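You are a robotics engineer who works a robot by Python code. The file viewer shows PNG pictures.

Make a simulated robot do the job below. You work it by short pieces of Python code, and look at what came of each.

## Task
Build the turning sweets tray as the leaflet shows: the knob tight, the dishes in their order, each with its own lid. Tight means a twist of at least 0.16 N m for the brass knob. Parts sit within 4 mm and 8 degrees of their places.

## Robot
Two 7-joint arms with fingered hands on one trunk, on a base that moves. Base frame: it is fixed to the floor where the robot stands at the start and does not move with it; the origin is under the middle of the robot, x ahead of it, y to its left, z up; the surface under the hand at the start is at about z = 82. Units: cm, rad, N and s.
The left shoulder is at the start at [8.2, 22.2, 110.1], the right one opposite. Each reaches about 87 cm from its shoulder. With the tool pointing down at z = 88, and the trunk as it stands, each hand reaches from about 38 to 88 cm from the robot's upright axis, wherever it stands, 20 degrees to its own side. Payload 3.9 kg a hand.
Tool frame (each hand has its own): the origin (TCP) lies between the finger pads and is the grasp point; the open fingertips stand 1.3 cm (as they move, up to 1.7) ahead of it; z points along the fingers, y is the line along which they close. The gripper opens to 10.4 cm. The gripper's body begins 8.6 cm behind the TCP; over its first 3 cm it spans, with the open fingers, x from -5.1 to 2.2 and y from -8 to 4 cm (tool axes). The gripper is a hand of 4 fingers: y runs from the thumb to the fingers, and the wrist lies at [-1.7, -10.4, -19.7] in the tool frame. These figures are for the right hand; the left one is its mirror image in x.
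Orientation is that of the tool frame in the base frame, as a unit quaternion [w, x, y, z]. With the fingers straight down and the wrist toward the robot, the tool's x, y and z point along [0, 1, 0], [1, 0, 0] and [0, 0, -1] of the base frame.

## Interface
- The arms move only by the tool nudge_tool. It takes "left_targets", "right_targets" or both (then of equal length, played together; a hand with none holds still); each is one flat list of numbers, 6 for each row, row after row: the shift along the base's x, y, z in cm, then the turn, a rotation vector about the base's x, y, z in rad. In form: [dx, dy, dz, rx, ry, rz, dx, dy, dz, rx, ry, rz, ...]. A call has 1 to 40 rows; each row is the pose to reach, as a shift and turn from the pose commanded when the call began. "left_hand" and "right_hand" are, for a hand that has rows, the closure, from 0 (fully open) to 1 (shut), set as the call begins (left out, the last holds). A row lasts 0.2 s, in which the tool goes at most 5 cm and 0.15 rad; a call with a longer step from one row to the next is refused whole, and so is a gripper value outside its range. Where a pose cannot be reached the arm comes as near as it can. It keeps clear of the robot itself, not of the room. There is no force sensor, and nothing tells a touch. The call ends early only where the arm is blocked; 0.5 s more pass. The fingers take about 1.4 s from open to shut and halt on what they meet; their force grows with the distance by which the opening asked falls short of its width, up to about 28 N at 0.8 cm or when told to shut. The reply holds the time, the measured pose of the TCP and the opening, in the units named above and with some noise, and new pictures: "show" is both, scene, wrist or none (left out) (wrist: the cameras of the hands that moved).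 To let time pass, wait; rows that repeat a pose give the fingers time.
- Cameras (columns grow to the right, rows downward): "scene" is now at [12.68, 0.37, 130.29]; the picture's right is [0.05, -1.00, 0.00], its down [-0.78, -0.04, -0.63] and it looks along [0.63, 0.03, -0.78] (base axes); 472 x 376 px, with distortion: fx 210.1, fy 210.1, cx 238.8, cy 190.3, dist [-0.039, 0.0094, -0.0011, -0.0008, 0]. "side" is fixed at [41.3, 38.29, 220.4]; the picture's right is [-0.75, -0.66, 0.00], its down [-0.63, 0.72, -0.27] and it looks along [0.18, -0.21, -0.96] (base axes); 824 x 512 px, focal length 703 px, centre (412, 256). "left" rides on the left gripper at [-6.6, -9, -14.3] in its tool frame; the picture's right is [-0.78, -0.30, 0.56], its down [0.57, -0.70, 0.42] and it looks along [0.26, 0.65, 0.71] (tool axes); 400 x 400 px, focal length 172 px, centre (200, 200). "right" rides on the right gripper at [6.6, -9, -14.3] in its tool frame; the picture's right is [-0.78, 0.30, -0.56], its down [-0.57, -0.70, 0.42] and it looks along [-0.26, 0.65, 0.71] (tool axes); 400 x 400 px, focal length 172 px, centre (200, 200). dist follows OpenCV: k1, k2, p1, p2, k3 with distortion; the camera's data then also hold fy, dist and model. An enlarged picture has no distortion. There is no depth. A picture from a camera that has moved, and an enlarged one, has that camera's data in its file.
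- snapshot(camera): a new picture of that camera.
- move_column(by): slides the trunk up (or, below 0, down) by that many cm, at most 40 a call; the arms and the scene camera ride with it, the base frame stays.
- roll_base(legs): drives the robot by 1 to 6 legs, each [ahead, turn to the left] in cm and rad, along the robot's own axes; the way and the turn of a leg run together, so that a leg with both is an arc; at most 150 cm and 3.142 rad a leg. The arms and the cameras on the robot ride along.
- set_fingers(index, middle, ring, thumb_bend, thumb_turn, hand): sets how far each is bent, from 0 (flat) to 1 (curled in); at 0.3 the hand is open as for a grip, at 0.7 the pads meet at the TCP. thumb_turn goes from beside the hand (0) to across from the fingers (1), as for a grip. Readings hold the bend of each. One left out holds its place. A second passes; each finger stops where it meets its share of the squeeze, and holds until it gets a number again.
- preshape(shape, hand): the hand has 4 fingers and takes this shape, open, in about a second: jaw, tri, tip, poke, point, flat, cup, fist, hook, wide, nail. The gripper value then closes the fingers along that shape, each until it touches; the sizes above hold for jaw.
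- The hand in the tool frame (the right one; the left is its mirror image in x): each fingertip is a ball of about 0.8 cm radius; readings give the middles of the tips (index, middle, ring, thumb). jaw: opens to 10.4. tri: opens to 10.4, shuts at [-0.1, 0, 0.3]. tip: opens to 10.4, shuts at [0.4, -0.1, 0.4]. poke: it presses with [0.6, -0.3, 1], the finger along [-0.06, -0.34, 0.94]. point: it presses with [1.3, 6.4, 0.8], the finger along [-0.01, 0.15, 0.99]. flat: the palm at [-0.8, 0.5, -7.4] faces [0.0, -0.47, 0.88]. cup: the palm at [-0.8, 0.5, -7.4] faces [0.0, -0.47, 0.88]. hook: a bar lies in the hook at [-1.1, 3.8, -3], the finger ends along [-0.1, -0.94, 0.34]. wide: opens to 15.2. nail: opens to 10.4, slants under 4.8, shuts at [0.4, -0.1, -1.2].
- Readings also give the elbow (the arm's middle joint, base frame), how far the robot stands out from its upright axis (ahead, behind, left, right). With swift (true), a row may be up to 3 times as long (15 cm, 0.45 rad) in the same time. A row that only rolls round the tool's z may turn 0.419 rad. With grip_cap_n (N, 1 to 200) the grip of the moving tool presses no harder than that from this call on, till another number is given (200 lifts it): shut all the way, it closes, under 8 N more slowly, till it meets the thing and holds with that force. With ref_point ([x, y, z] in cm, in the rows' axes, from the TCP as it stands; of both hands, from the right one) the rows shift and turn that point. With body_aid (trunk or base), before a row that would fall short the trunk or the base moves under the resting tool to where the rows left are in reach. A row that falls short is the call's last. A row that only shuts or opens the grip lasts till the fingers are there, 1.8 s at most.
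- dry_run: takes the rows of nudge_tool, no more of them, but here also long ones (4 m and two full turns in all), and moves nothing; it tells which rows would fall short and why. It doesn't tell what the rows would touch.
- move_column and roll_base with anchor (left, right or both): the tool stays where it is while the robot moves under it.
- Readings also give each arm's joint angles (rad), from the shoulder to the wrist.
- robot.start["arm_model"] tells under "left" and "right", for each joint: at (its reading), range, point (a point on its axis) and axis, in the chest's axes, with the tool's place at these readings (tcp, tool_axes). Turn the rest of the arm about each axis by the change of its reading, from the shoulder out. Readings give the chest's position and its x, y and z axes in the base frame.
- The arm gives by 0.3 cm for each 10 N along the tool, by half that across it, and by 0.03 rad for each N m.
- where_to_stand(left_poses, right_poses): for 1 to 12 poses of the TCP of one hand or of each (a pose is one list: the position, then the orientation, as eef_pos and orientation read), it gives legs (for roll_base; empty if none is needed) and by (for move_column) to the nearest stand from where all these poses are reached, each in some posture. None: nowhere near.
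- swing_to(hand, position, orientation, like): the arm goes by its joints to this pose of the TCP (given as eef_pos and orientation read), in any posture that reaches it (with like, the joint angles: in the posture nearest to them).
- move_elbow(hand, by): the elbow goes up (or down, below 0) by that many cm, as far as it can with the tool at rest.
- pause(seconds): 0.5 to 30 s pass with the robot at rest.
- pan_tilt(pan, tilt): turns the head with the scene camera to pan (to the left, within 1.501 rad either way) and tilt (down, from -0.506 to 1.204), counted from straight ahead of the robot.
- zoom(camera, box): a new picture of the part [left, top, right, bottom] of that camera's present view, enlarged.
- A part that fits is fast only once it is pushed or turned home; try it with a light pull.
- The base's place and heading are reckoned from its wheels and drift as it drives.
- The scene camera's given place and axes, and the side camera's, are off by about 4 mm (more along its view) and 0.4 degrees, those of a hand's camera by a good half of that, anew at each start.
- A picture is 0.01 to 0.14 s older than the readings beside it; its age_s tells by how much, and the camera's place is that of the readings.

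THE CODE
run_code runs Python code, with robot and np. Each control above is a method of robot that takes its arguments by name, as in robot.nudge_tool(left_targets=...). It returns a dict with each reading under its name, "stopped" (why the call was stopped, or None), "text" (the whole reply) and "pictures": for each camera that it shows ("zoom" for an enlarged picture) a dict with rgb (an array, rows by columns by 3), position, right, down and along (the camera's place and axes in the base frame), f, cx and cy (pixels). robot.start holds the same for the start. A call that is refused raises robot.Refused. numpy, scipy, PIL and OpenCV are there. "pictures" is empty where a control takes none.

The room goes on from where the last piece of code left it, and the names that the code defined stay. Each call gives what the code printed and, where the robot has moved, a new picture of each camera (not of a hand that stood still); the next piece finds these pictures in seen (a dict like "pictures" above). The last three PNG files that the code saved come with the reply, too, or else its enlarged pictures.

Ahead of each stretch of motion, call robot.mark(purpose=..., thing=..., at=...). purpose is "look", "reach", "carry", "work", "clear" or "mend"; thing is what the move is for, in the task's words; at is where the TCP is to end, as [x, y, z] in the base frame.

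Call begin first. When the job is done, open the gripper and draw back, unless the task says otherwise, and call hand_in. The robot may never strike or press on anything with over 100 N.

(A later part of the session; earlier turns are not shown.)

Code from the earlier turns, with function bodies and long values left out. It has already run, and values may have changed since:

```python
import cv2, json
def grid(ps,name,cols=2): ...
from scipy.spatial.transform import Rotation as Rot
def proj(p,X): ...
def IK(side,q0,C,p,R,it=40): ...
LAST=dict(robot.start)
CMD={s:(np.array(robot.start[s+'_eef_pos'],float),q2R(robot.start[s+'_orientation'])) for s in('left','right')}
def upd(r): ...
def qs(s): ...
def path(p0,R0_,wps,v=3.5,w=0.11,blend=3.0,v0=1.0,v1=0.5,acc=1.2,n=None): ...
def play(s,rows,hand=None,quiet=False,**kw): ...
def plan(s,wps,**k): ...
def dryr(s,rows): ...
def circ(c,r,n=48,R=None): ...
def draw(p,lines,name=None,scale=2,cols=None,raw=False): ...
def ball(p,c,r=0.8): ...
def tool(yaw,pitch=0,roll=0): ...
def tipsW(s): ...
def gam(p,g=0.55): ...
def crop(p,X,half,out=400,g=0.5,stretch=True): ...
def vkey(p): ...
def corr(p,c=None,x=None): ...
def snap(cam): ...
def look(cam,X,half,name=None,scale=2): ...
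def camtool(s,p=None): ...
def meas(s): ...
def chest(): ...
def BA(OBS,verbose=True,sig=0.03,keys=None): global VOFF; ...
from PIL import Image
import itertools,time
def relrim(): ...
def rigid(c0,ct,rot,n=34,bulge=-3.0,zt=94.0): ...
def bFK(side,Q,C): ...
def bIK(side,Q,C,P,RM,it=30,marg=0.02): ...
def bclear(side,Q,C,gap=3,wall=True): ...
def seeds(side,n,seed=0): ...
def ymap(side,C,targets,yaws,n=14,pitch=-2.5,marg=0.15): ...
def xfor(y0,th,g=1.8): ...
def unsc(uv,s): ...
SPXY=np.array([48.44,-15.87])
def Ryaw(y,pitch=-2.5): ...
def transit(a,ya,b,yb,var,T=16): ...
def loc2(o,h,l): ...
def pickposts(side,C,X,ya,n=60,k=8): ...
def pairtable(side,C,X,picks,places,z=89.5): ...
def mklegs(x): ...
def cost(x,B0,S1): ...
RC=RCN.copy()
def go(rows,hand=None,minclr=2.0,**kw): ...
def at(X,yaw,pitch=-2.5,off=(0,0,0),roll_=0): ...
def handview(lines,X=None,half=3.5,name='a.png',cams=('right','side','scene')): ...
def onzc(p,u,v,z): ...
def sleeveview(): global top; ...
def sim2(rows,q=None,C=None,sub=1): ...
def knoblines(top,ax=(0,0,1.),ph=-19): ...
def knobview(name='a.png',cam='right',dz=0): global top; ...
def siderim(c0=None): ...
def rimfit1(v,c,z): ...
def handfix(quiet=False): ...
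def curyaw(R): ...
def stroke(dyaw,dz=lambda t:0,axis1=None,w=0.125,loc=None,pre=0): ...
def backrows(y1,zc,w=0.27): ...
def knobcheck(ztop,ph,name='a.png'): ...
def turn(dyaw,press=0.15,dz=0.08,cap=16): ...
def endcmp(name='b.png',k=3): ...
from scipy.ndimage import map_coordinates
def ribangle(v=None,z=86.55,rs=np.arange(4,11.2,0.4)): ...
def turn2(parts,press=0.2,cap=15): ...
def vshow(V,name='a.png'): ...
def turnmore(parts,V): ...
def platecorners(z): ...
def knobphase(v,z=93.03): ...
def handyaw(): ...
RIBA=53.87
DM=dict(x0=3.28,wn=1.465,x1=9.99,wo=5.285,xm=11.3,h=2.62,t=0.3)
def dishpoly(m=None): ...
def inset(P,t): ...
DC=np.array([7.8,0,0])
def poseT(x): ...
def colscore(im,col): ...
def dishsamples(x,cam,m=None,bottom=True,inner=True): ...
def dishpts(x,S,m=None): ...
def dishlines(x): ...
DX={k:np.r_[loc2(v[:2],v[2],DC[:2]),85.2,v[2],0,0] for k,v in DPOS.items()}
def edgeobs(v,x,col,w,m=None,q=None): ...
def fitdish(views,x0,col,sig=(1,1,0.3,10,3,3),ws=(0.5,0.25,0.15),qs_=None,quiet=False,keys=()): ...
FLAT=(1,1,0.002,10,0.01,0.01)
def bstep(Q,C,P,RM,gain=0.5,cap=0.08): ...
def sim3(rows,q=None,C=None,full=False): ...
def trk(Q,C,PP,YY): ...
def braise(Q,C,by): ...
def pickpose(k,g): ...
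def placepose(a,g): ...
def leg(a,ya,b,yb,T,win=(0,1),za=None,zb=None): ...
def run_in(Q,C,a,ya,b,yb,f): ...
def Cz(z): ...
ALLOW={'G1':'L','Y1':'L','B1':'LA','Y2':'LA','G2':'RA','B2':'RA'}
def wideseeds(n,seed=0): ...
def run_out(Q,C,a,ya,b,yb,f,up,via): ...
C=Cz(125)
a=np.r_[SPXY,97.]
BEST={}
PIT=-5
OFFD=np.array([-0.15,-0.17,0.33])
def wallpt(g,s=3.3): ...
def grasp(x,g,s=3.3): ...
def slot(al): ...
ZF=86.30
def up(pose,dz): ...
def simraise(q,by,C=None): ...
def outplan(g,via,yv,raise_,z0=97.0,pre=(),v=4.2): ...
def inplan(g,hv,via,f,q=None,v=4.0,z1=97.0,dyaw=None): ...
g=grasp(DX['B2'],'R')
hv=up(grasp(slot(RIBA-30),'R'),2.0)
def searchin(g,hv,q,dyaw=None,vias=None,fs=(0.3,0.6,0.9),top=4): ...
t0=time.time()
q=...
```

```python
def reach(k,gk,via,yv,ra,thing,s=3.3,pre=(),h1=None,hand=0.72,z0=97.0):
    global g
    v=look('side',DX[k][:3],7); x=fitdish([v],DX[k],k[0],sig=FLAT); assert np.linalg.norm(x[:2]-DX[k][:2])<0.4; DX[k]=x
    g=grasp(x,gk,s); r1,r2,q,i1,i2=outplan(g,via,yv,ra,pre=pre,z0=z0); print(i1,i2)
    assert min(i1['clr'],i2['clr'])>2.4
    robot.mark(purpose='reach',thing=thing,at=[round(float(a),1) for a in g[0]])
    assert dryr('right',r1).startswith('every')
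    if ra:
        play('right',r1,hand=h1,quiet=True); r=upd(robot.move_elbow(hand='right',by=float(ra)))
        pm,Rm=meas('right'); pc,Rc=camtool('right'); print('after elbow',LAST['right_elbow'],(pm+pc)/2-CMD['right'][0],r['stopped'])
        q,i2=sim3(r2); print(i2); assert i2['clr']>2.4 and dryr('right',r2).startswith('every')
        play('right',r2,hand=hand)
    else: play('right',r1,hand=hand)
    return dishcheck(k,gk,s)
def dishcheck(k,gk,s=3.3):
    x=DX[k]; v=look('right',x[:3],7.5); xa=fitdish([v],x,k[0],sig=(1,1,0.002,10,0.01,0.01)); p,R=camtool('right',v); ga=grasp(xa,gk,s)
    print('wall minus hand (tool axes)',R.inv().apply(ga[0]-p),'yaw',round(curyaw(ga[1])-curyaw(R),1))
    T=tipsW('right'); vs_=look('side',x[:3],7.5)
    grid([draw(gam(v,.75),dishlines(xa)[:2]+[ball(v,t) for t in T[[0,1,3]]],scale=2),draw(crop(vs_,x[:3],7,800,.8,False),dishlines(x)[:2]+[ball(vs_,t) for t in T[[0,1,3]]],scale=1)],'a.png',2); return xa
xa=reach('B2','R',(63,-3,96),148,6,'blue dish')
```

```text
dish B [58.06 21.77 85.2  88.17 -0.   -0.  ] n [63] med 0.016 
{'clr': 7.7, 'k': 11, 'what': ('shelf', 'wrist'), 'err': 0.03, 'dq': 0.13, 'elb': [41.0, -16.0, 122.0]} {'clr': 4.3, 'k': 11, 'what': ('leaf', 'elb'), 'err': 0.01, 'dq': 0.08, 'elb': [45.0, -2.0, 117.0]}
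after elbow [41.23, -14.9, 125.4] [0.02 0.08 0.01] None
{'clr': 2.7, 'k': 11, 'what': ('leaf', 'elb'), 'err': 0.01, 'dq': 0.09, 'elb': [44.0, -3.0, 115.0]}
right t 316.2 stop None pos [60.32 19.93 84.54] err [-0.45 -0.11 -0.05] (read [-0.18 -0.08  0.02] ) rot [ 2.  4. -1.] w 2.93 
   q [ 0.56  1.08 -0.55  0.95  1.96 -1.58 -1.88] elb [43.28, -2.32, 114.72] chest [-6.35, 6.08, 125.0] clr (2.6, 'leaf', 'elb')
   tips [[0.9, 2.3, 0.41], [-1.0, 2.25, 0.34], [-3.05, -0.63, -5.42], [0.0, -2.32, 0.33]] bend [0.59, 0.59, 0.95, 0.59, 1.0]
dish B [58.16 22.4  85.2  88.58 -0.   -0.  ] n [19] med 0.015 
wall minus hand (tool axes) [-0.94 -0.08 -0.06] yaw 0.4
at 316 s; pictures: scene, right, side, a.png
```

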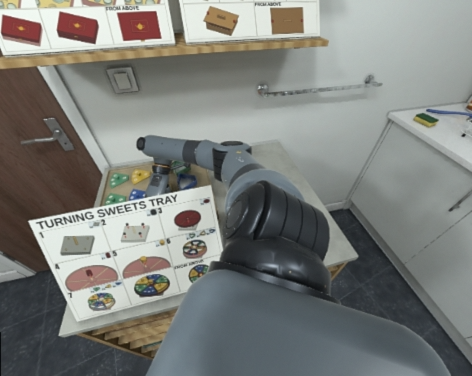

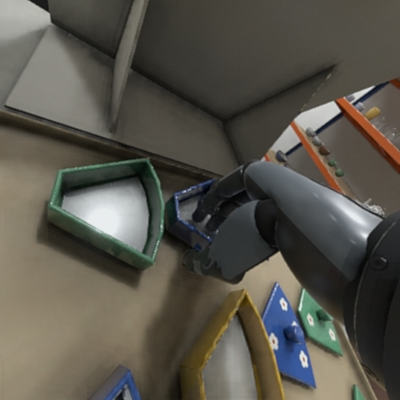

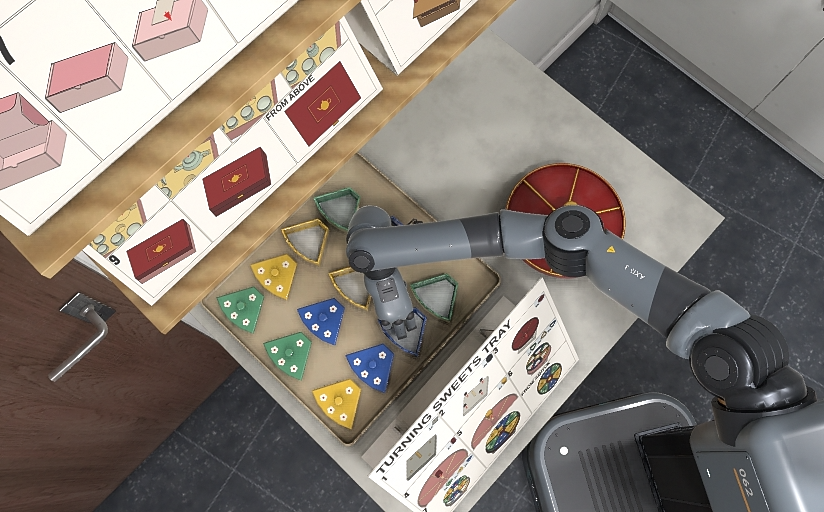

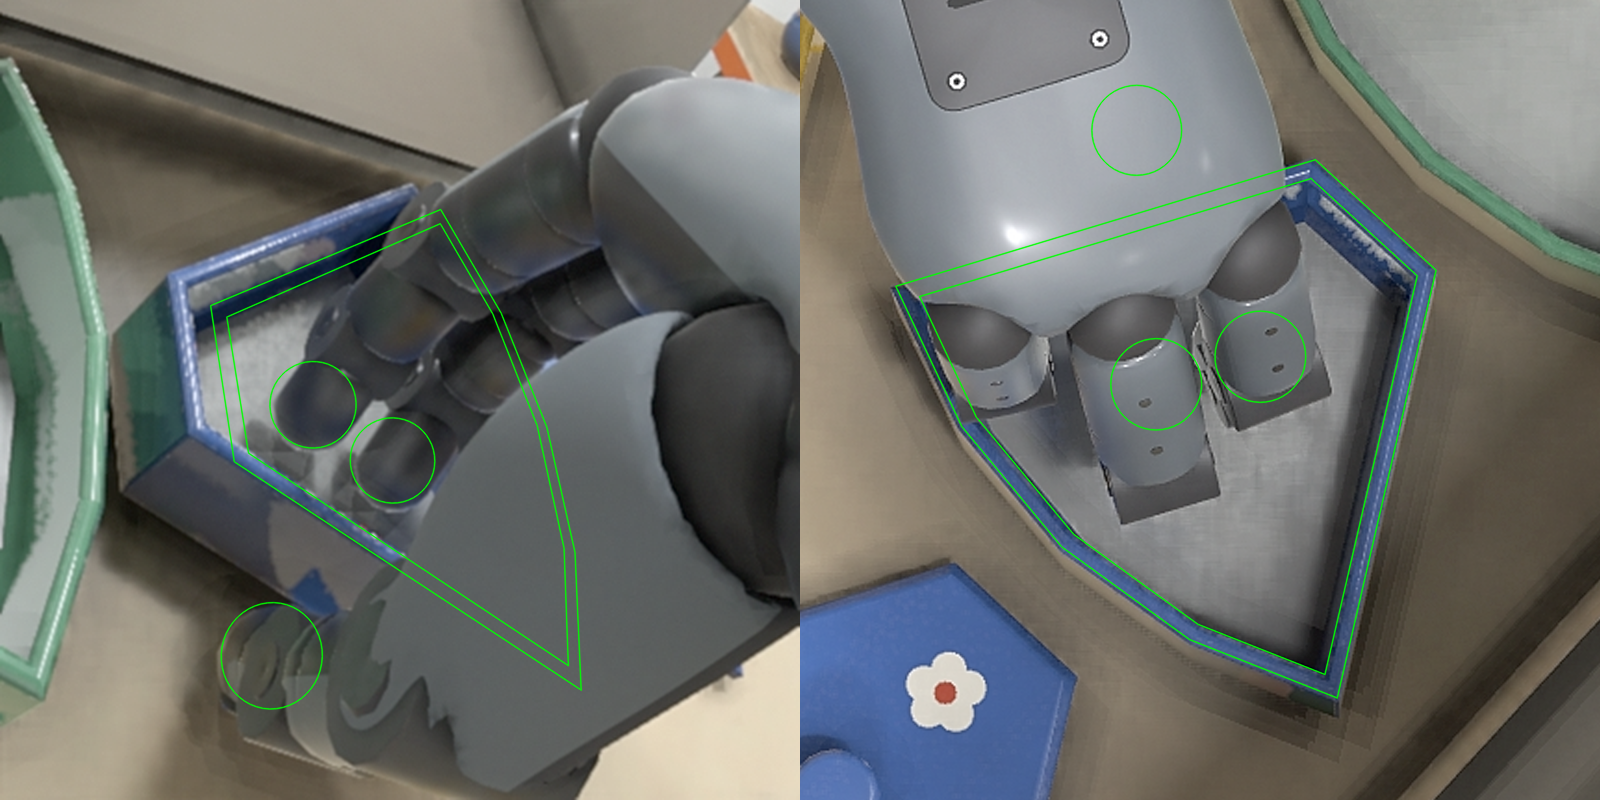

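```python
def chroma(im,col):
    im=(im.astype(float)/255)**0.8; r,g_,b=im[...,0],im[...,1],im[...,2]
    c={'B':b-r,'G':(g_-r)*1.4,'Y':np.minimum(r,g_*1.2)-b}[col]; return np.clip(c/max(np.percentile(c,99),0.05),0,1.1)
def rimsamples():
    P=inset(dishpoly(),0.15); e=np.roll(P,-1,0)-P; Ln=np.linalg.norm(e,axis=1); X=[];N=[]
    for i in range(len(P)):
        for t in np.linspace(0.35,Ln[i]-0.35,max(2,int(Ln[i]/0.3)))/Ln[i]: X.append(np.r_[P[i]+e[i]*t,-0.1]); N.append([e[i,1]/Ln[i],-e[i,0]/Ln[i],0])
    return np.array(X),np.array(N)
RS,RN=rimsamples()
def coarse(views,x0,col,rng=0.6,qs_=None,yaws=(-3,-1.5,0,1.5,3)):
    G=[cv2.GaussianBlur(chroma(v['rgb'],col),(0,0),0.7) for v in views]; Qs=qs_ or [corr(v) for v in views]; d=np.arange(-rng,rng+0.01,0.08); D=np.array([[a,b,0] for a in d for b in d]); best=(-9e9,)
    for dy in yaws:
        x=np.array(x0,float); x[3]+=dy; T,R=poseT(x); X=T(RS); N=R.apply(RN); sc=0
        for G_,q in zip(G,Qs):
            f=lambda Y:(lambda uv:map_coordinates(G_,[uv[...,1]-.5,uv[...,0]-.5],order=1))(proj(q,Y[None]+D[:,None])); c=f(X)
            front=((q['position']-X)*N).sum(1)>0; o=np.where(front,f(X-0.38*N),f(X+0.38*N)); sc=sc+(np.minimum(c,0.8)-o).clip(-0.2).sum(1)+0.3*c.sum(1)
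        j=sc.argmax()
        if sc[j]>best[0]: x[:3]+=D[j]; best=(sc[j],x)
    return best[1]
def locate(views,x0,col,sig=FLAT,rng=0.6,qs_=None,**k):
    xc=coarse(views,x0,col,rng,qs_); return fitdish(views,xc,col,sig=sig,ws=(0.16,0.12),qs_=qs_,**k)
def dishcheck(k,gk,s=3.3):
    x=DX[k]; v=look('right',x[:3],7.5); xa=locate([v],x,k[0]); p,R=camtool('right',v); ga=grasp(xa,gk,s)
    print('wall minus hand (tool axes)',R.inv().apply(ga[0]-p),'yaw',round(curyaw(ga[1])-curyaw(R),1))
    T=tipsW('right'); vs_=look('side',x[:3],7.5)
    grid([draw(gam(v,.75),dishlines(xa)[:2]+[ball(v,t) for t in T[[0,1,3]]],scale=2),draw(crop(vs_,x[:3],7,800,.8,False),dishlines(x)[:2]+[ball(vs_,t) for t in T[[0,1,3]]],scale=1)],'a.png',2); return xa
xa=dishcheck('B2','R')
```

```text
dish B [57.67 21.52 85.2  88.79  0.   -0.  ] n [28] med 0.016 
wall minus hand (tool axes) [ 0.06 -0.12 -0.06] yaw 0.7
at 316 s; pictures: a.png
```

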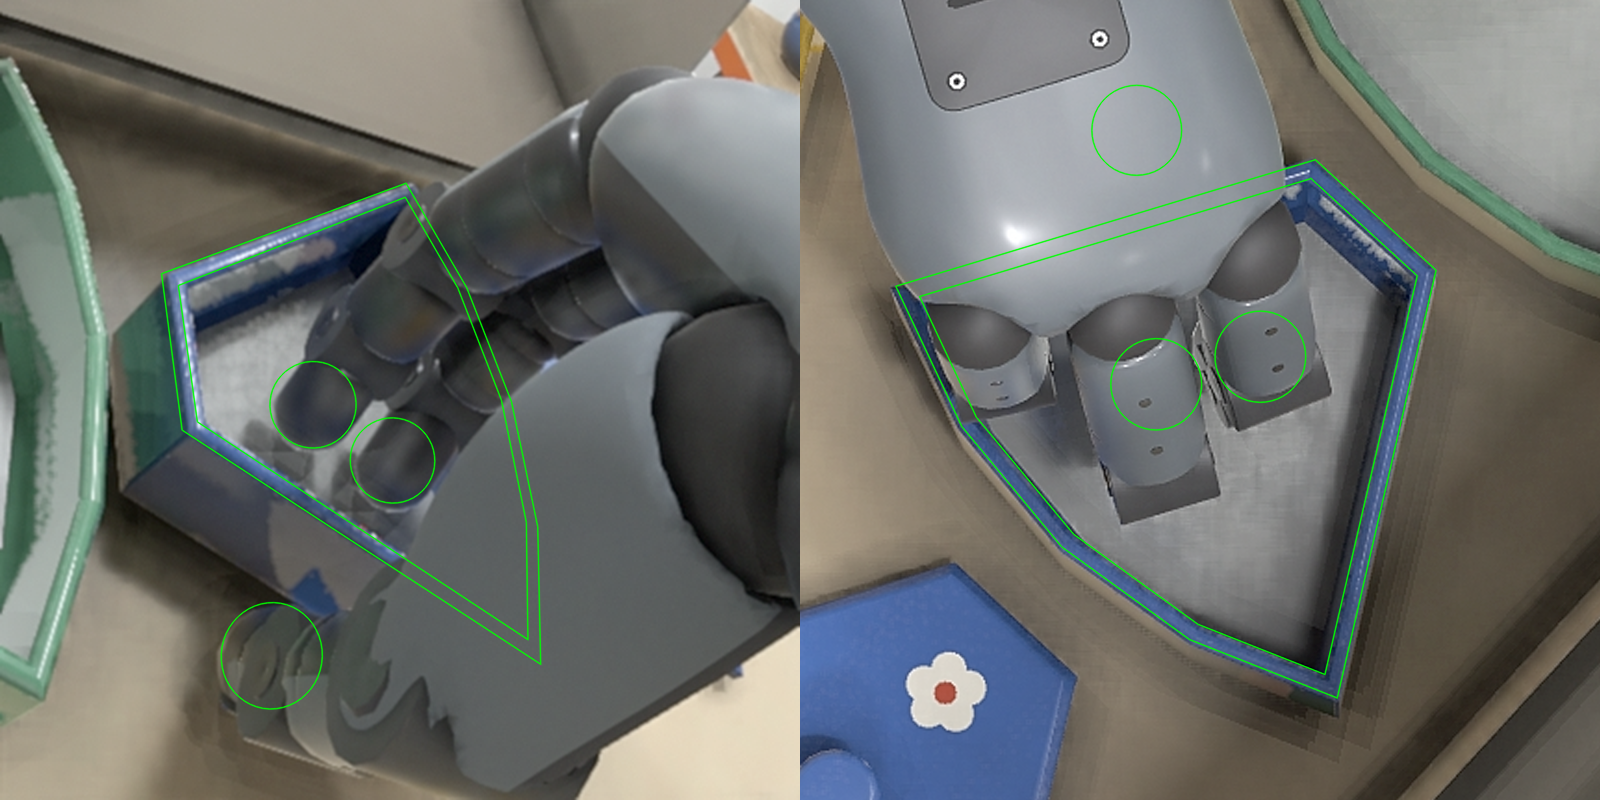

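```python
def inhand(x,p,R):
    _,Rd=poseT(x); return R.inv().apply(x[:3]-p),R.inv()*Rd
def xfrom(pos,Rd):
    zt=Rd.apply([0,0,1.]); Q=Rot.align_vectors([zt],[[0,0,1.]])[0]; h=(Q.inv()*Rd).as_rotvec()[2]; return np.r_[pos,np.degrees(h),np.degrees(Q.as_rotvec()[:2])]
def held(p=None,R=None):
    if p is None: p,R=camtool('right')
    return xfrom(p+R.apply(IH[0]),R*IH[1])
def handfor(x):
    _,Rd=poseT(x); R=Rd*IH[1].inv(); return x[:3]-R.apply(IH[0]),R
def closeon(k,xa,cap=16,dp=(0,0,0)):
    global IH
    p,R=CMD['right']; play('right',[(p+dp,R)],hand=1,grip_cap_n=cap)
    v=look('right',xa[:3],7.5); xb=locate([v],xa,k[0],rng=0.5); IH=inhand(xb,*camtool('right',v)); print('moved by',xb[:4]-xa[:4],'in hand',IH[0]); return v,xb
def carry(al,thing,dyaw=None,hover=2.0,**k):
    hv=handfor(slot(al)+[0,0,hover,0,0,0]); rows=searchin(CMD['right'],hv,qs('right'),dyaw=dyaw,top=1,**k)
    robot.mark(purpose='carry',thing=thing,at=[round(float(a),1) for a in hv[0]-[0,0,hover]])
    assert dryr('right',rows).startswith('every'); play('right',rows)
def slotlines(al):
    L=[circ(RC,11.79,200)]+[np.array([np.r_[loc2(RC,RIBA+60*i,(r,0)),86.55] for r in(2,11.5)]) for i in range(6)]; return L
def hoverfit(al,col,name='a.png',upd_=True):
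    """dish in the hand, from the side and hand cameras together"""
    global IH
    try: p,R=handfix(True)
    except Exception as e: p,R=camtool('right'); print('no rim fix',e)
    x0=held(p,R); vr=look('right',x0[:3],8); pc,Rc=camtool('right',vr); qr=corr(vr,x=VOFF[vkey(vr)]) if vkey(vr) in VOFF else corr(vr); vs_=look('side',x0[:3],8)
    xr=locate([vr],x0,col,sig=(1,1,0.05,10,2,2),rng=0.4,qs_=[qr]); xs=locate([vs_],xr,col,sig=(1,1,0.002,10,0.01,0.01),rng=0.32)
    x=fitdish([vr,vs_],xr,col,sig=(1,1,0.15,10,3,3),ws=(0.2,0.12),qs_=[qr,corr(vs_)]); print('predicted',x0.round(2),'slot',slot(al).round(2),'hand vs cmd',p-CMD['right'][0])
    vr2=dict(vr); vr2.update({k:qr[k] for k in('position','right','down','along')})
    grid([draw(gam(vr2,.75),dishlines(x)+slotlines(al),scale=2,raw=True),draw(crop(vs_,x[:3],7.5,800,.8,False),dishlines(x)[:2]+slotlines(al),scale=1)],name,2); return x
v,xb=closeon('B2',xa)
carry(RIBA-30,'blue dish')
xh=hoverfit(RIBA-30,'B')
```

```text
right t 317.9 stop None pos [60.51 20.14 84.59] err [-0.27  0.1  -0.01] (read [-0.02 -0.1   0.11] ) rot [4. 2. 0.] w 0.01 
   q [ 0.56  1.08 -0.55  0.95  1.96 -1.57 -1.87] elb [43.71, -2.12, 114.69] chest [-6.37, 6.08, 125.0] clr (2.7, 'leaf', 'elb')
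   tips [[0.69, 0.58, 0.41], [-1.14, 0.66, 0.4], [-3.05, -0.63, -5.42], [0.01, -1.13, 0.26]] bend [0.7, 0.7, 0.95, 0.69, 1.0]
dish B [57.84 21.75 85.2  89.19  0.   -0.  ] n [25] med 0.013 
moved by [0.17 0.23 0.   0.4 ] in hand [ 0.04  3.16 -0.33]
     in (66, -14, 96) 0.9 19 {'clr': 3.3, 'k': 0, 'what': ('leaf', 'elb'), 'err': 0.03, 'dq': 0.32, 'elb': [20.0, -28.0, 114.0]} [-0.88  0.75  0.91  1.69  1.85 -1.35 -1.3 ]
right t 322.2 stop None pos [ 55.05 -15.6   90.23] err [-0.17  0.21 -0.08] (read [ 0.02 -0.05  0.04] ) rot [ 2.  5. -2.] w 0.01 
   q [-0.93  0.79  0.89  1.69  1.9  -1.31 -1.31] elb [20.42, -28.59, 114.96] chest [-6.3, 6.01, 124.9] clr (17.2, 'table', 'cam')
   tips [[0.7, 0.71, 0.43], [-1.07, 0.6, 0.43], [-3.03, -0.53, -6.34], [0.05, -0.82, 0.13]] bend [0.7, 0.71, 1.0, 0.7, 1.0]
dish B [ 55.92 -12.32  90.83  18.14  -1.74  -1.36] n [18] med 0.021 
dish B [ 55.87 -12.26  90.83  19.18  -1.74  -1.36] n [48] med 0.019 
dish B [ 55.89 -12.28  90.77  18.97  -2.9   -1.14] n [19, 48] med 0.017 
predicted [ 55.44 -12.58  90.83  23.76   0.08   0.27] slot [ 55.56 -12.71  88.92  23.87   0.     0.  ] hand vs cmd [-0.14  0.13 -0.09]
at 322 s; pictures: scene, right, side, a.png
```

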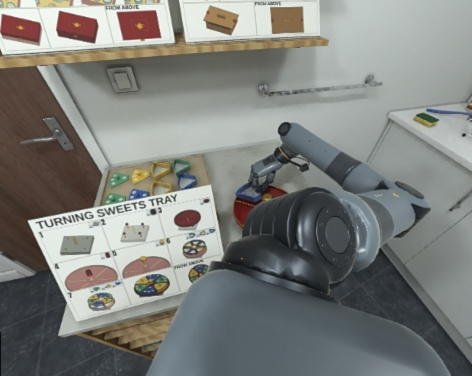

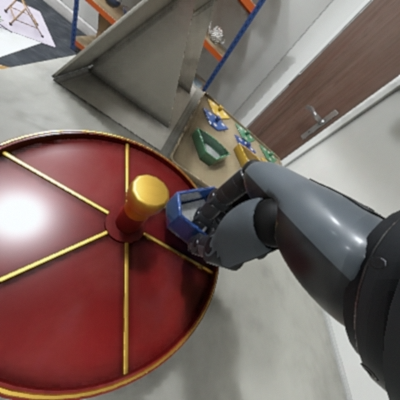

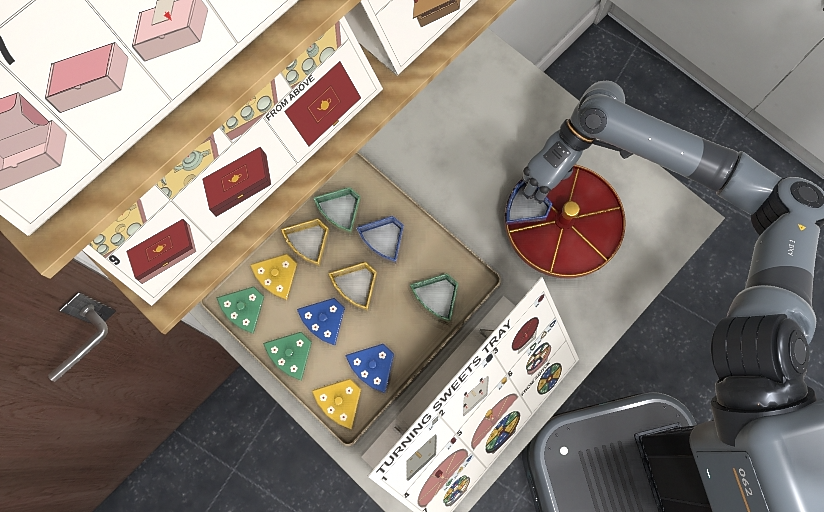

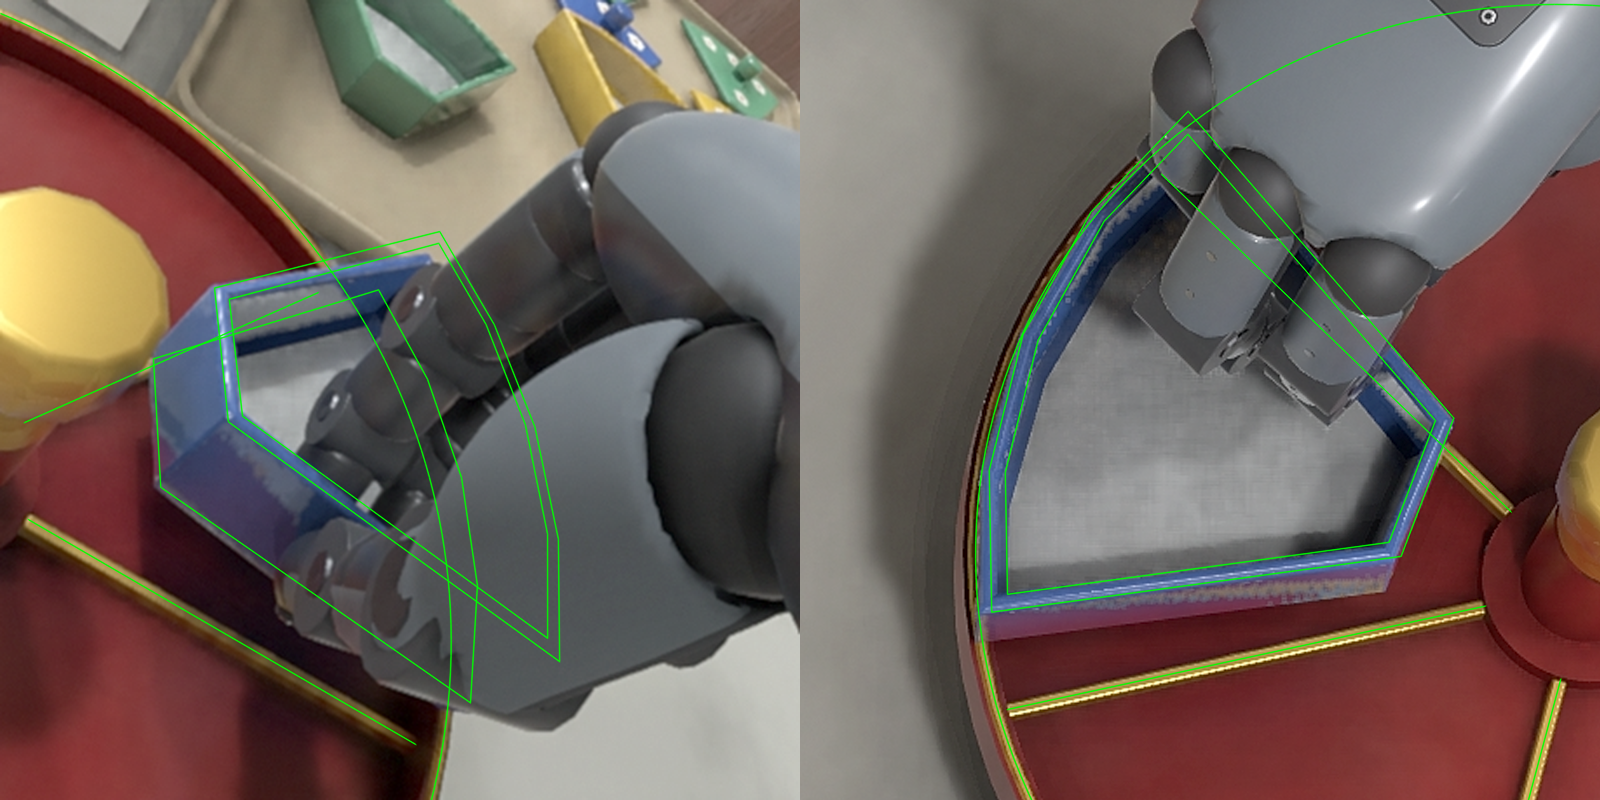

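```python
def ridge(G,Qs,X,N):
    sc=0
    for G_,q in zip(G,Qs):
        f=lambda Y:(lambda uv:map_coordinates(G_,[uv[...,1]-.5,uv[...,0]-.5],order=1))(proj(q,Y)); c=f(X)
        front=((q['position']-X)*N).sum(-1)>0; o=f(X+np.where(front,-0.38,0.38)[...,None]*N); sc=sc+(np.minimum(c,0.8)-o).clip(-0.2).sum(-1)+0.3*c.sum(-1)
    return sc
def cem(views,Qs,x0,col,piv,sd=(0.2,0.2,0.15,4,4,4),n=900,it=9,seed=0):
    """best rim match over turns about the pinch point and small shifts"""
    G=[cv2.GaussianBlur(chroma(v['rgb'],col),(0,0),0.9) for v in views]; T,R=poseT(x0); X=T(RS)-piv; N=R.apply(RN); rng=np.random.default_rng(seed); mu=np.zeros(6); Cv=np.diag(np.array(sd,float)**2)
    for k in range(it):
        Y=rng.multivariate_normal(mu,Cv,n); M=Rot.from_rotvec(np.radians(Y[:,3:])).as_matrix()
        s=ridge(G,Qs,piv+Y[:,None,:3]+np.einsum('nij,kj->nki',M,X),np.einsum('nij,kj->nki',M,N))-0.5*((Y/np.array(sd))**2).sum(1)
        E=Y[np.argsort(-s)[:n//20]]; mu=E.mean(0); Cv=0.75*np.cov(E.T)*1.3+0.25*Cv*0.5
    Q=Rot.from_rotvec(np.radians(mu[3:])); return xfrom(piv+mu[:3]+Q.apply(x0[:3]-piv),Q*R),float(s.max())
def hoverfit(al,col,name='a.png',sd=(0.2,0.2,0.15,4,4,4),setih=True):
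    global IH,HERR
    try: p,R=handfix(True)
    except Exception as e: p,R=camtool('right'); print('no rim fix',e)
    x0=held(p,R); vr=look('right',x0[:3],8); qr=corr(vr,x=VOFF[vkey(vr)]) if vkey(vr) in VOFF else corr(vr); vs_=look('side',x0[:3],8); Qs=[qr,corr(vs_)]
    xc,s=max([cem([vr,vs_],Qs,x0,col,p+R.apply(OFFD),sd,seed=k) for k in range(2)],key=lambda r:r[1]); print('coarse',xc.round(2),round(s,1))
    x=fitdish([vr,vs_],xc,col,sig=(1,1,0.15,10,3,3),ws=(0.14,0.12),qs_=Qs); HERR=p-CMD['right'][0]; print('predicted',x0.round(2),'slot',slot(al).round(2),'hand vs cmd',HERR)
    if setih: IH=inhand(x,*CMD['right'])      # in command terms, so the arm's standing error is taken in
    vr2=dict(vr); vr2.update({k:qr[k] for k in('position','right','down','along')})
    grid([draw(gam(vr2,.75),dishlines(x)+slotlines(al),scale=2,raw=True),draw(crop(vs_,x[:3],7.5,800,.8,False),dishlines(x)+slotlines(al),scale=1)],name,2); return x
xh=hoverfit(RIBA-30,'B',setih=False)
```

```text
coarse [ 55.92 -12.36  90.56  17.73  -5.72   0.77] 119.8
dish B [ 55.95 -12.32  90.52  17.4   -6.11   1.13] n [28, 43] med 0.018 
predicted [ 55.43 -12.58  90.83  23.76   0.08   0.27] slot [ 55.56 -12.71  88.92  23.87   0.     0.  ] hand vs cmd [-0.14  0.13 -0.09]
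at 322 s; pictures: a.png
```

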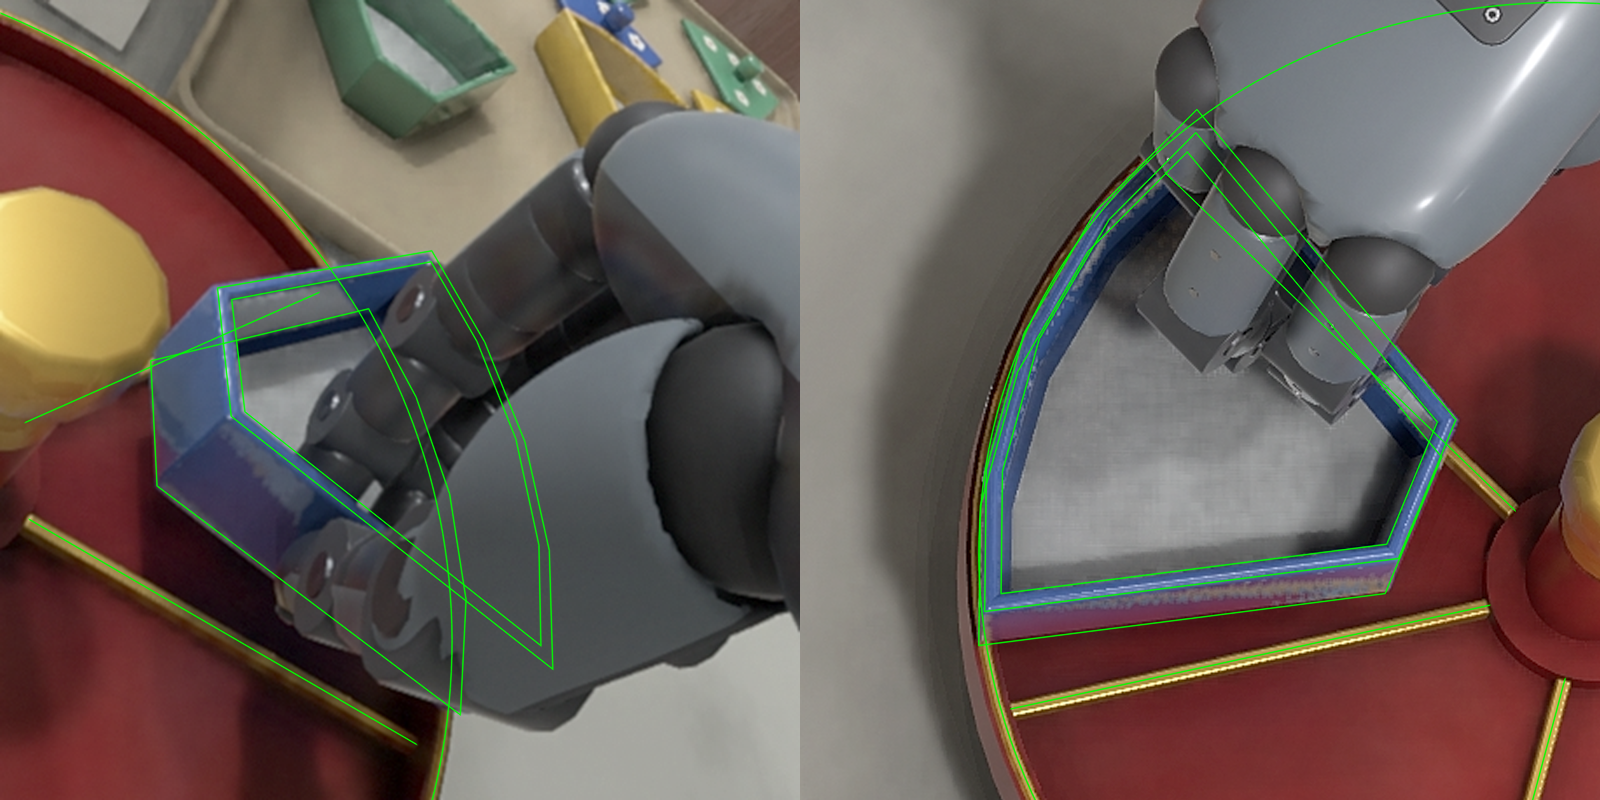

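```python
IH=inhand(xh,*CMD['right'])
def lower(al,zs=(1.3,0.75,0.35,0.1,-0.08),inb=0.05):
    t=slot(al); t[:2]-=inb*np.array([np.cos(np.radians(al)),np.sin(np.radians(al))]); a=handfor(t+[0,0,zs[0],0,0,0]); p,R=CMD['right']
    n=max(2,int(np.ceil((a[1]*R.inv()).magnitude()/0.06))); rows=plan('right',[a],n=n)+[handfor(t+[0,0,z,0,0,0]) for z in zs[1:]]
    assert dryr('right',rows).startswith('every'); play('right',rows)
lower(RIBA-30)
xh=hoverfit(RIBA-30,'B',sd=(0.15,0.15,0.15,2,2,2),setih=False); print('off slot',(xh-slot(RIBA-30)).round(2),'ribs',ribangle())
```

```text
right t 323.8 stop None pos [ 55.04 -16.06  88.27] err [-0.14  0.19  0.02] (read [-0.14  0.1   0.11] ) rot [ 0.  2. -5.] w 0.01 
   q [-0.83  0.79  0.87  1.51  1.97 -1.44 -1.52] elb [21.95, -27.49, 112.66] chest [-6.32, 6.02, 124.9] clr (14.2, 'table', 'cam')
   tips [[0.7, 0.71, 0.43], [-1.14, 0.48, 0.33], [-3.03, -0.53, -6.34], [0.05, -0.82, 0.13]] bend [0.7, 0.71, 1.0, 0.7, 1.0]
coarse [ 55.47 -12.76  88.94  23.12   0.33   0.67] 124.4
dish B [ 55.52 -12.81  88.98  23.47   0.18   0.71] n [29, 43] med 0.029 
predicted [ 55.37 -12.64  88.89  23.58  -0.02   0.1 ] slot [ 55.56 -12.71  88.92  23.87   0.     0.  ] hand vs cmd [-0.17  0.09  0.05]
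off slot [-0.05 -0.09  0.06 -0.4   0.18  0.71] ribs 53.87415412774945
at 324 s; pictures: scene, right, side, a.png
```

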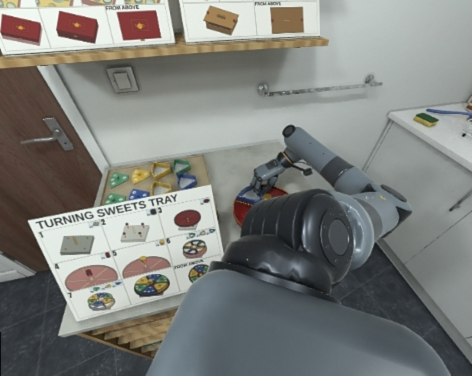

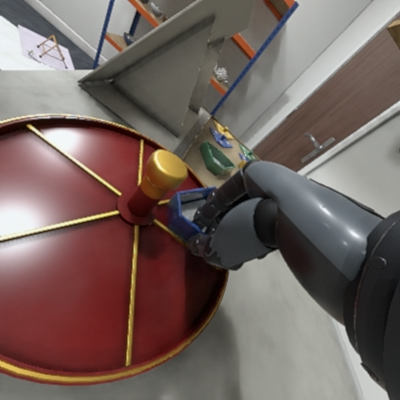

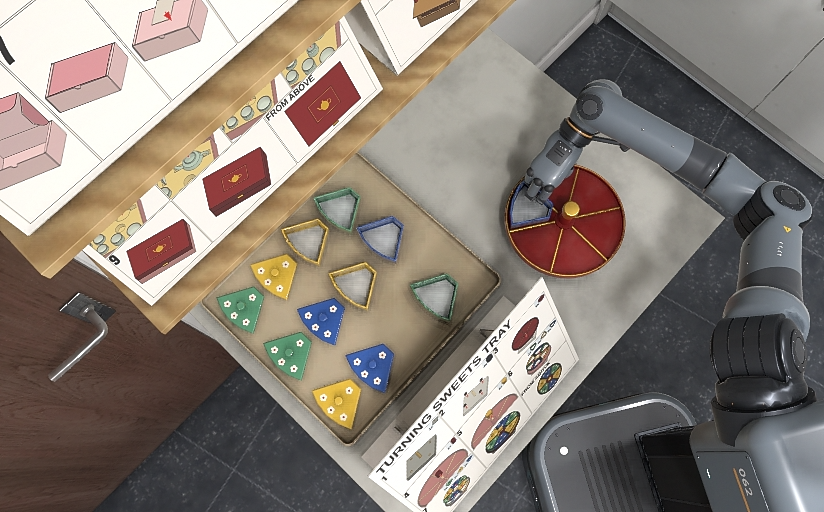

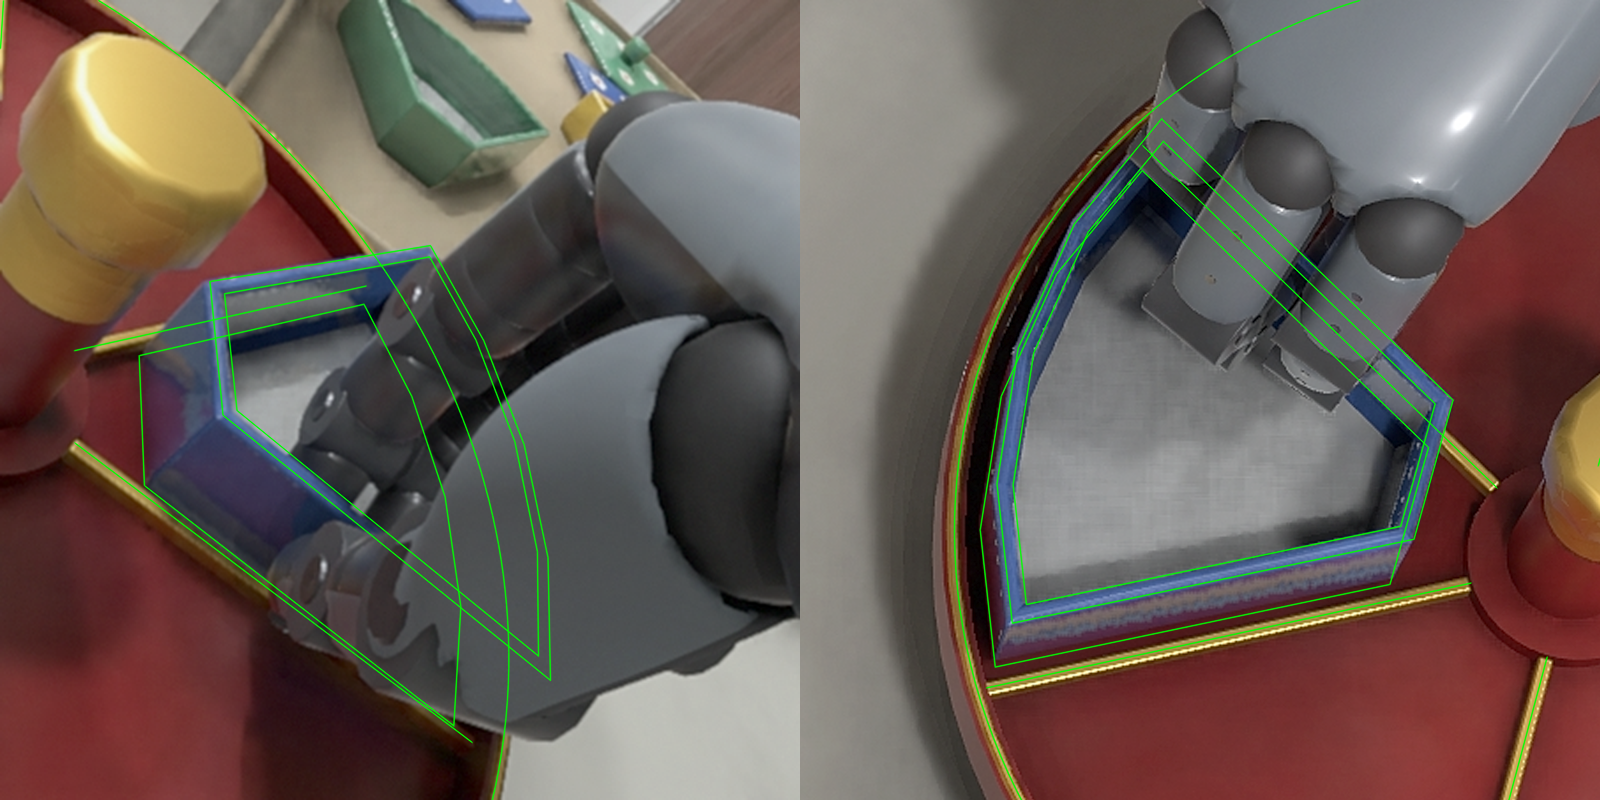

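```python
def relrows(): p,R=CMD['right']; return [(p+[0,0,z],R) for z in(0.0,0.1,0.9)]
def searchout(g,vias,yvs,ras,pre,top=6):
    res=[]
    for via in vias:
        for yv in yvs:
            for ra in ras:
                r1,r2,q,i1,i2=outplan(g,via,yv,ra,pre=pre); res.append((min(i1['clr'],i2['clr'])-5*(max(i1['err'],i2['err'])>0.1),via,yv,ra,i1['clr'],i1['elb'],i2,q))
    res.sort(key=lambda r:-r[0])
    for r in res[:top]: print(*r)
    return res
g=grasp(DX['Y2'],'A'); print(g[0],curyaw(g[1])); t0=time.time()
res=searchout(g,[(70,2,97),(71,8,98),(71,14,100),(71,18,100),(74,10,100)],[88,105],[10,14],relrows(),top=10); print(time.time()-t0)
```

```text
[71.57 24.93 84.79] 88.7023125979631
5.5 (71, 8, 98) 88 14 6.7 [39.0, -17.0, 117.0] {'clr': 5.5, 'k': 10, 'what': ('leaf', 'elb'), 'err': 0.02, 'dq': 0.1, 'elb': [45.0, -2.0, 119.0]} [ 0.72  1.2  -0.96  0.88  2.29 -0.82 -1.21]
5.5 (71, 8, 98) 105 10 5.5 [42.0, -13.0, 117.0] {'clr': 5.5, 'k': 10, 'what': ('leaf', 'elb'), 'err': 0.02, 'dq': 0.1, 'elb': [45.0, -2.0, 118.0]} [ 0.72  1.2  -0.95  0.88  2.28 -0.83 -1.2 ]
5.5 (71, 8, 98) 105 14 5.5 [42.0, -13.0, 117.0] {'clr': 5.7, 'k': 0, 'what': ('shelf', 'fore'), 'err': 0.03, 'dq': 0.1, 'elb': [45.0, -1.0, 120.0]} [ 0.83  1.22 -1.18  0.85  2.48 -0.8  -1.28]
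5.2 (70, 2, 97) 105 14 6.4 [40.0, -16.0, 117.0] {'clr': 5.2, 'k': 11, 'what': ('leaf', 'elb'), 'err': 0.03, 'dq': 0.11, 'elb': [45.0, -3.0, 118.0]} [ 0.69  1.19 -0.89  0.89  2.23 -0.84 -1.18]
5.0 (71, 18, 100) 88 14 5.9 [42.0, -12.0, 118.0] {'clr': 5.0, 'k': 0, 'what': ('shelf', 'wrist'), 'err': 0.03, 'dq': 0.1, 'elb': [46.0, -1.0, 121.0]} [ 0.88  1.22 -1.28  0.83  2.57 -0.79 -1.32]
4.6 (71, 14, 100) 88 14 5.5 [41.0, -15.0, 118.0] {'clr': 4.6, 'k': 0, 'what': ('shelf', 'wrist'), 'err': 0.02, 'dq': 0.1, 'elb': [46.0, -1.0, 121.0]} [ 0.88  1.22 -1.28  0.83  2.56 -0.79 -1.32]
4.6 (71, 18, 100) 88 10 5.9 [42.0, -12.0, 118.0] {'clr': 4.6, 'k': 8, 'what': ('leaf', 'elb'), 'err': 0.02, 'dq': 0.1, 'elb': [45.0, -3.0, 117.0]} [ 0.64  1.17 -0.78  0.9   2.14 -0.86 -1.15]
4.4 (70, 2, 97) 105 10 6.4 [40.0, -16.0, 117.0] {'clr': 4.4, 'k': 11, 'what': ('leaf', 'elb'), 'err': 0.01, 'dq': 0.11, 'elb': [44.0, -3.0, 117.0]} [ 0.62  1.16 -0.74  0.91  2.09 -0.87 -1.14]
4.1 (74, 10, 100) 88 10 4.1 [42.0, -13.0, 118.0] {'clr': 4.1, 'k': 0, 'what': ('shelf', 'wrist'), 'err': 0.02, 'dq': 0.07, 'elb': [45.0, -3.0, 118.0]} [ 0.68  1.19 -0.88  0.89  2.22 -0.84 -1.18]
4.0 (74, 10, 100) 88 14 4.1 [42.0, -13.0, 118.0] {'clr': 4.0, 'k': 0, 'what': ('shelf', 'wrist'), 'err': 0.03, 'dq': 0.07, 'elb': [45.0, -1.0, 121.0]} [ 0.87  1.22 -1.27  0.83  2.55 -0.79 -1.31]
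4.226864337921143
at 324 s; pictures: none, as the robot has not moved
```

```python
import inspect, time
print(DX,RIBA,RC,CMD['right'][0],curyaw(CMD['right'][1]),qs('right'),OFFD)
```

```text
{'G1': array([84.82, 11.73, 85.2 , 88.38, -0.  , -0.  ]), 'Y1': array([85.1 , 21.04, 85.2 , 89.08, -0.  , -0.  ]), 'B1': array([73.9 , 10.56, 85.2 , 89.6 , -0.  ,  0.  ]), 'Y2': array([71.64, 21.43, 85.2 , 88.7 ,  0.  ,  0.  ]), 'G2': array([57.78, 12.47, 85.2 , 88.42, -0.  , -0.  ]), 'B2': array([58.06, 21.77, 85.2 , 88.17, -0.  , -0.  ])} 53.87 [ 48.43 -15.87  87.1 ] [ 55.18 -16.24  88.25] 89.4884121737351 [-0.83  0.79  0.87  1.51  1.97 -1.44 -1.52] [-0.15 -0.17  0.33]
at 324 s; pictures: none, as the robot has not moved
```

```python
v=snap('side'); Image.fromarray(v['rgb']).resize((1648,1024),Image.LANCZOS).save('a.png')
g=grasp(DX['Y2'],'A'); print(g[0],curyaw(g[1]))
res=searchout(g,[(71,8,98),(68,4,98),(66,0,98)],[88],[0,7,14],relrows(),top=5)
```

```text
[71.57 24.93 84.79] 88.7023125979631
5.5 (71, 8, 98) 88 14 6.7 [39.0, -17.0, 117.0] {'clr': 5.5, 'k': 10, 'what': ('leaf', 'elb'), 'err': 0.02, 'dq': 0.1, 'elb': [45.0, -2.0, 119.0]} [ 0.72  1.2  -0.96  0.88  2.29 -0.82 -1.21]
3.1 (68, 4, 98) 88 14 7.9 [36.0, -21.0, 117.0] {'clr': 3.1, 'k': 11, 'what': ('leaf', 'elb'), 'err': 0.01, 'dq': 0.25, 'elb': [44.0, -3.0, 115.0]} [ 0.54  1.09 -0.52  0.92  1.9  -0.93 -1.09]
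3.1 (66, 0, 98) 88 14 8.7 [34.0, -23.0, 117.0] {'clr': 3.1, 'k': 12, 'what': ('leaf', 'elb'), 'err': 0.02, 'dq': 0.4, 'elb': [44.0, -3.0, 115.0]} [ 0.54  1.1  -0.53  0.92  1.91 -0.93 -1.09]
2.4 (71, 8, 98) 88 7 6.7 [39.0, -17.0, 117.0] {'clr': 2.4, 'k': 10, 'what': ('leaf', 'elb'), 'err': 0.01, 'dq': 0.14, 'elb': [43.0, -3.0, 114.0]} [ 0.51  1.06 -0.42  0.93  1.81 -0.96 -1.08]
2.4 (66, 0, 98) 88 7 8.7 [34.0, -23.0, 117.0] {'clr': 2.4, 'k': 12, 'what': ('leaf', 'elb'), 'err': 0.02, 'dq': 0.23, 'elb': [43.0, -3.0, 114.0]} [ 0.51  1.06 -0.42  0.93  1.81 -0.97 -1.08]
at 324 s; pictures: a.png
```

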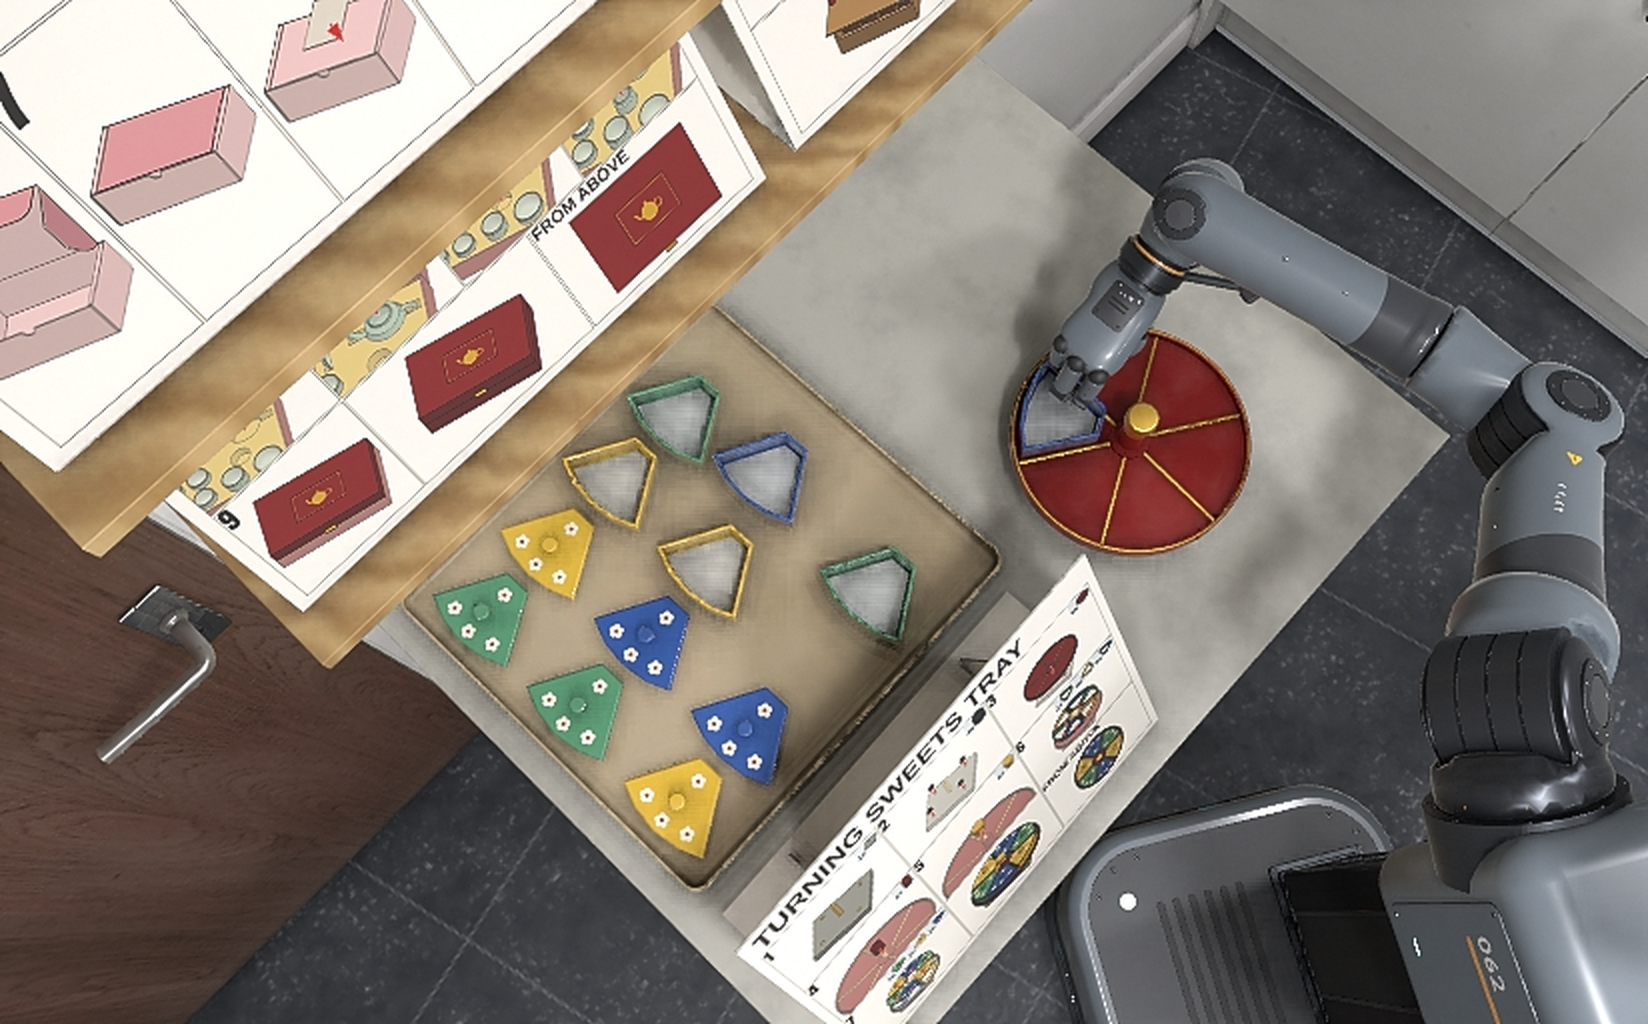

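```python
xa=reach('Y2','A',(71,8,98),88,14,'yellow dish',pre=relrows(),h1=0.72)
```

```text
dish Y [71.64 21.43 85.2  88.71  0.    0.  ] n [63] med 0.026 
{'clr': 6.7, 'k': 16, 'what': ('shelf', 'wrist'), 'err': 0.02, 'dq': 0.1, 'elb': [39.0, -17.0, 117.0]} {'clr': 5.5, 'k': 10, 'what': ('leaf', 'elb'), 'err': 0.02, 'dq': 0.1, 'elb': [45.0, -2.0, 119.0]}
after elbow [41.35, -13.52, 130.47] [-0.12  0.09  0.04] None
{'clr': 5.0, 'k': 10, 'what': ('leaf', 'elb'), 'err': 0.03, 'dq': 0.11, 'elb': [45.0, -3.0, 118.0]}
right t 333.4 stop None pos [71.41 25.03 84.65] err [-0.15  0.11 -0.14] (read [-0.14  0.04 -0.13] ) rot [-1. -4. -4.] w 2.95 
   q [ 0.7   1.2  -0.94  0.89  2.27 -0.82 -1.2 ] elb [44.77, -1.99, 118.36] chest [-6.35, 6.12, 124.92] clr (5.3, 'leaf', 'elb')
   tips [[0.93, 2.25, 0.36], [-1.09, 2.2, 0.44], [-3.01, -0.75, -5.39], [-0.01, -2.45, 0.29]] bend [0.59, 0.59, 0.95, 0.58, 1.0]
dish Y [71.4  21.42 85.2  88.5   0.    0.  ] n [48] med 0.017 
wall minus hand (tool axes) [ 0.07 -0.11 -0.15] yaw 0.0
at 333 s; pictures: scene, right, side, a.png
```

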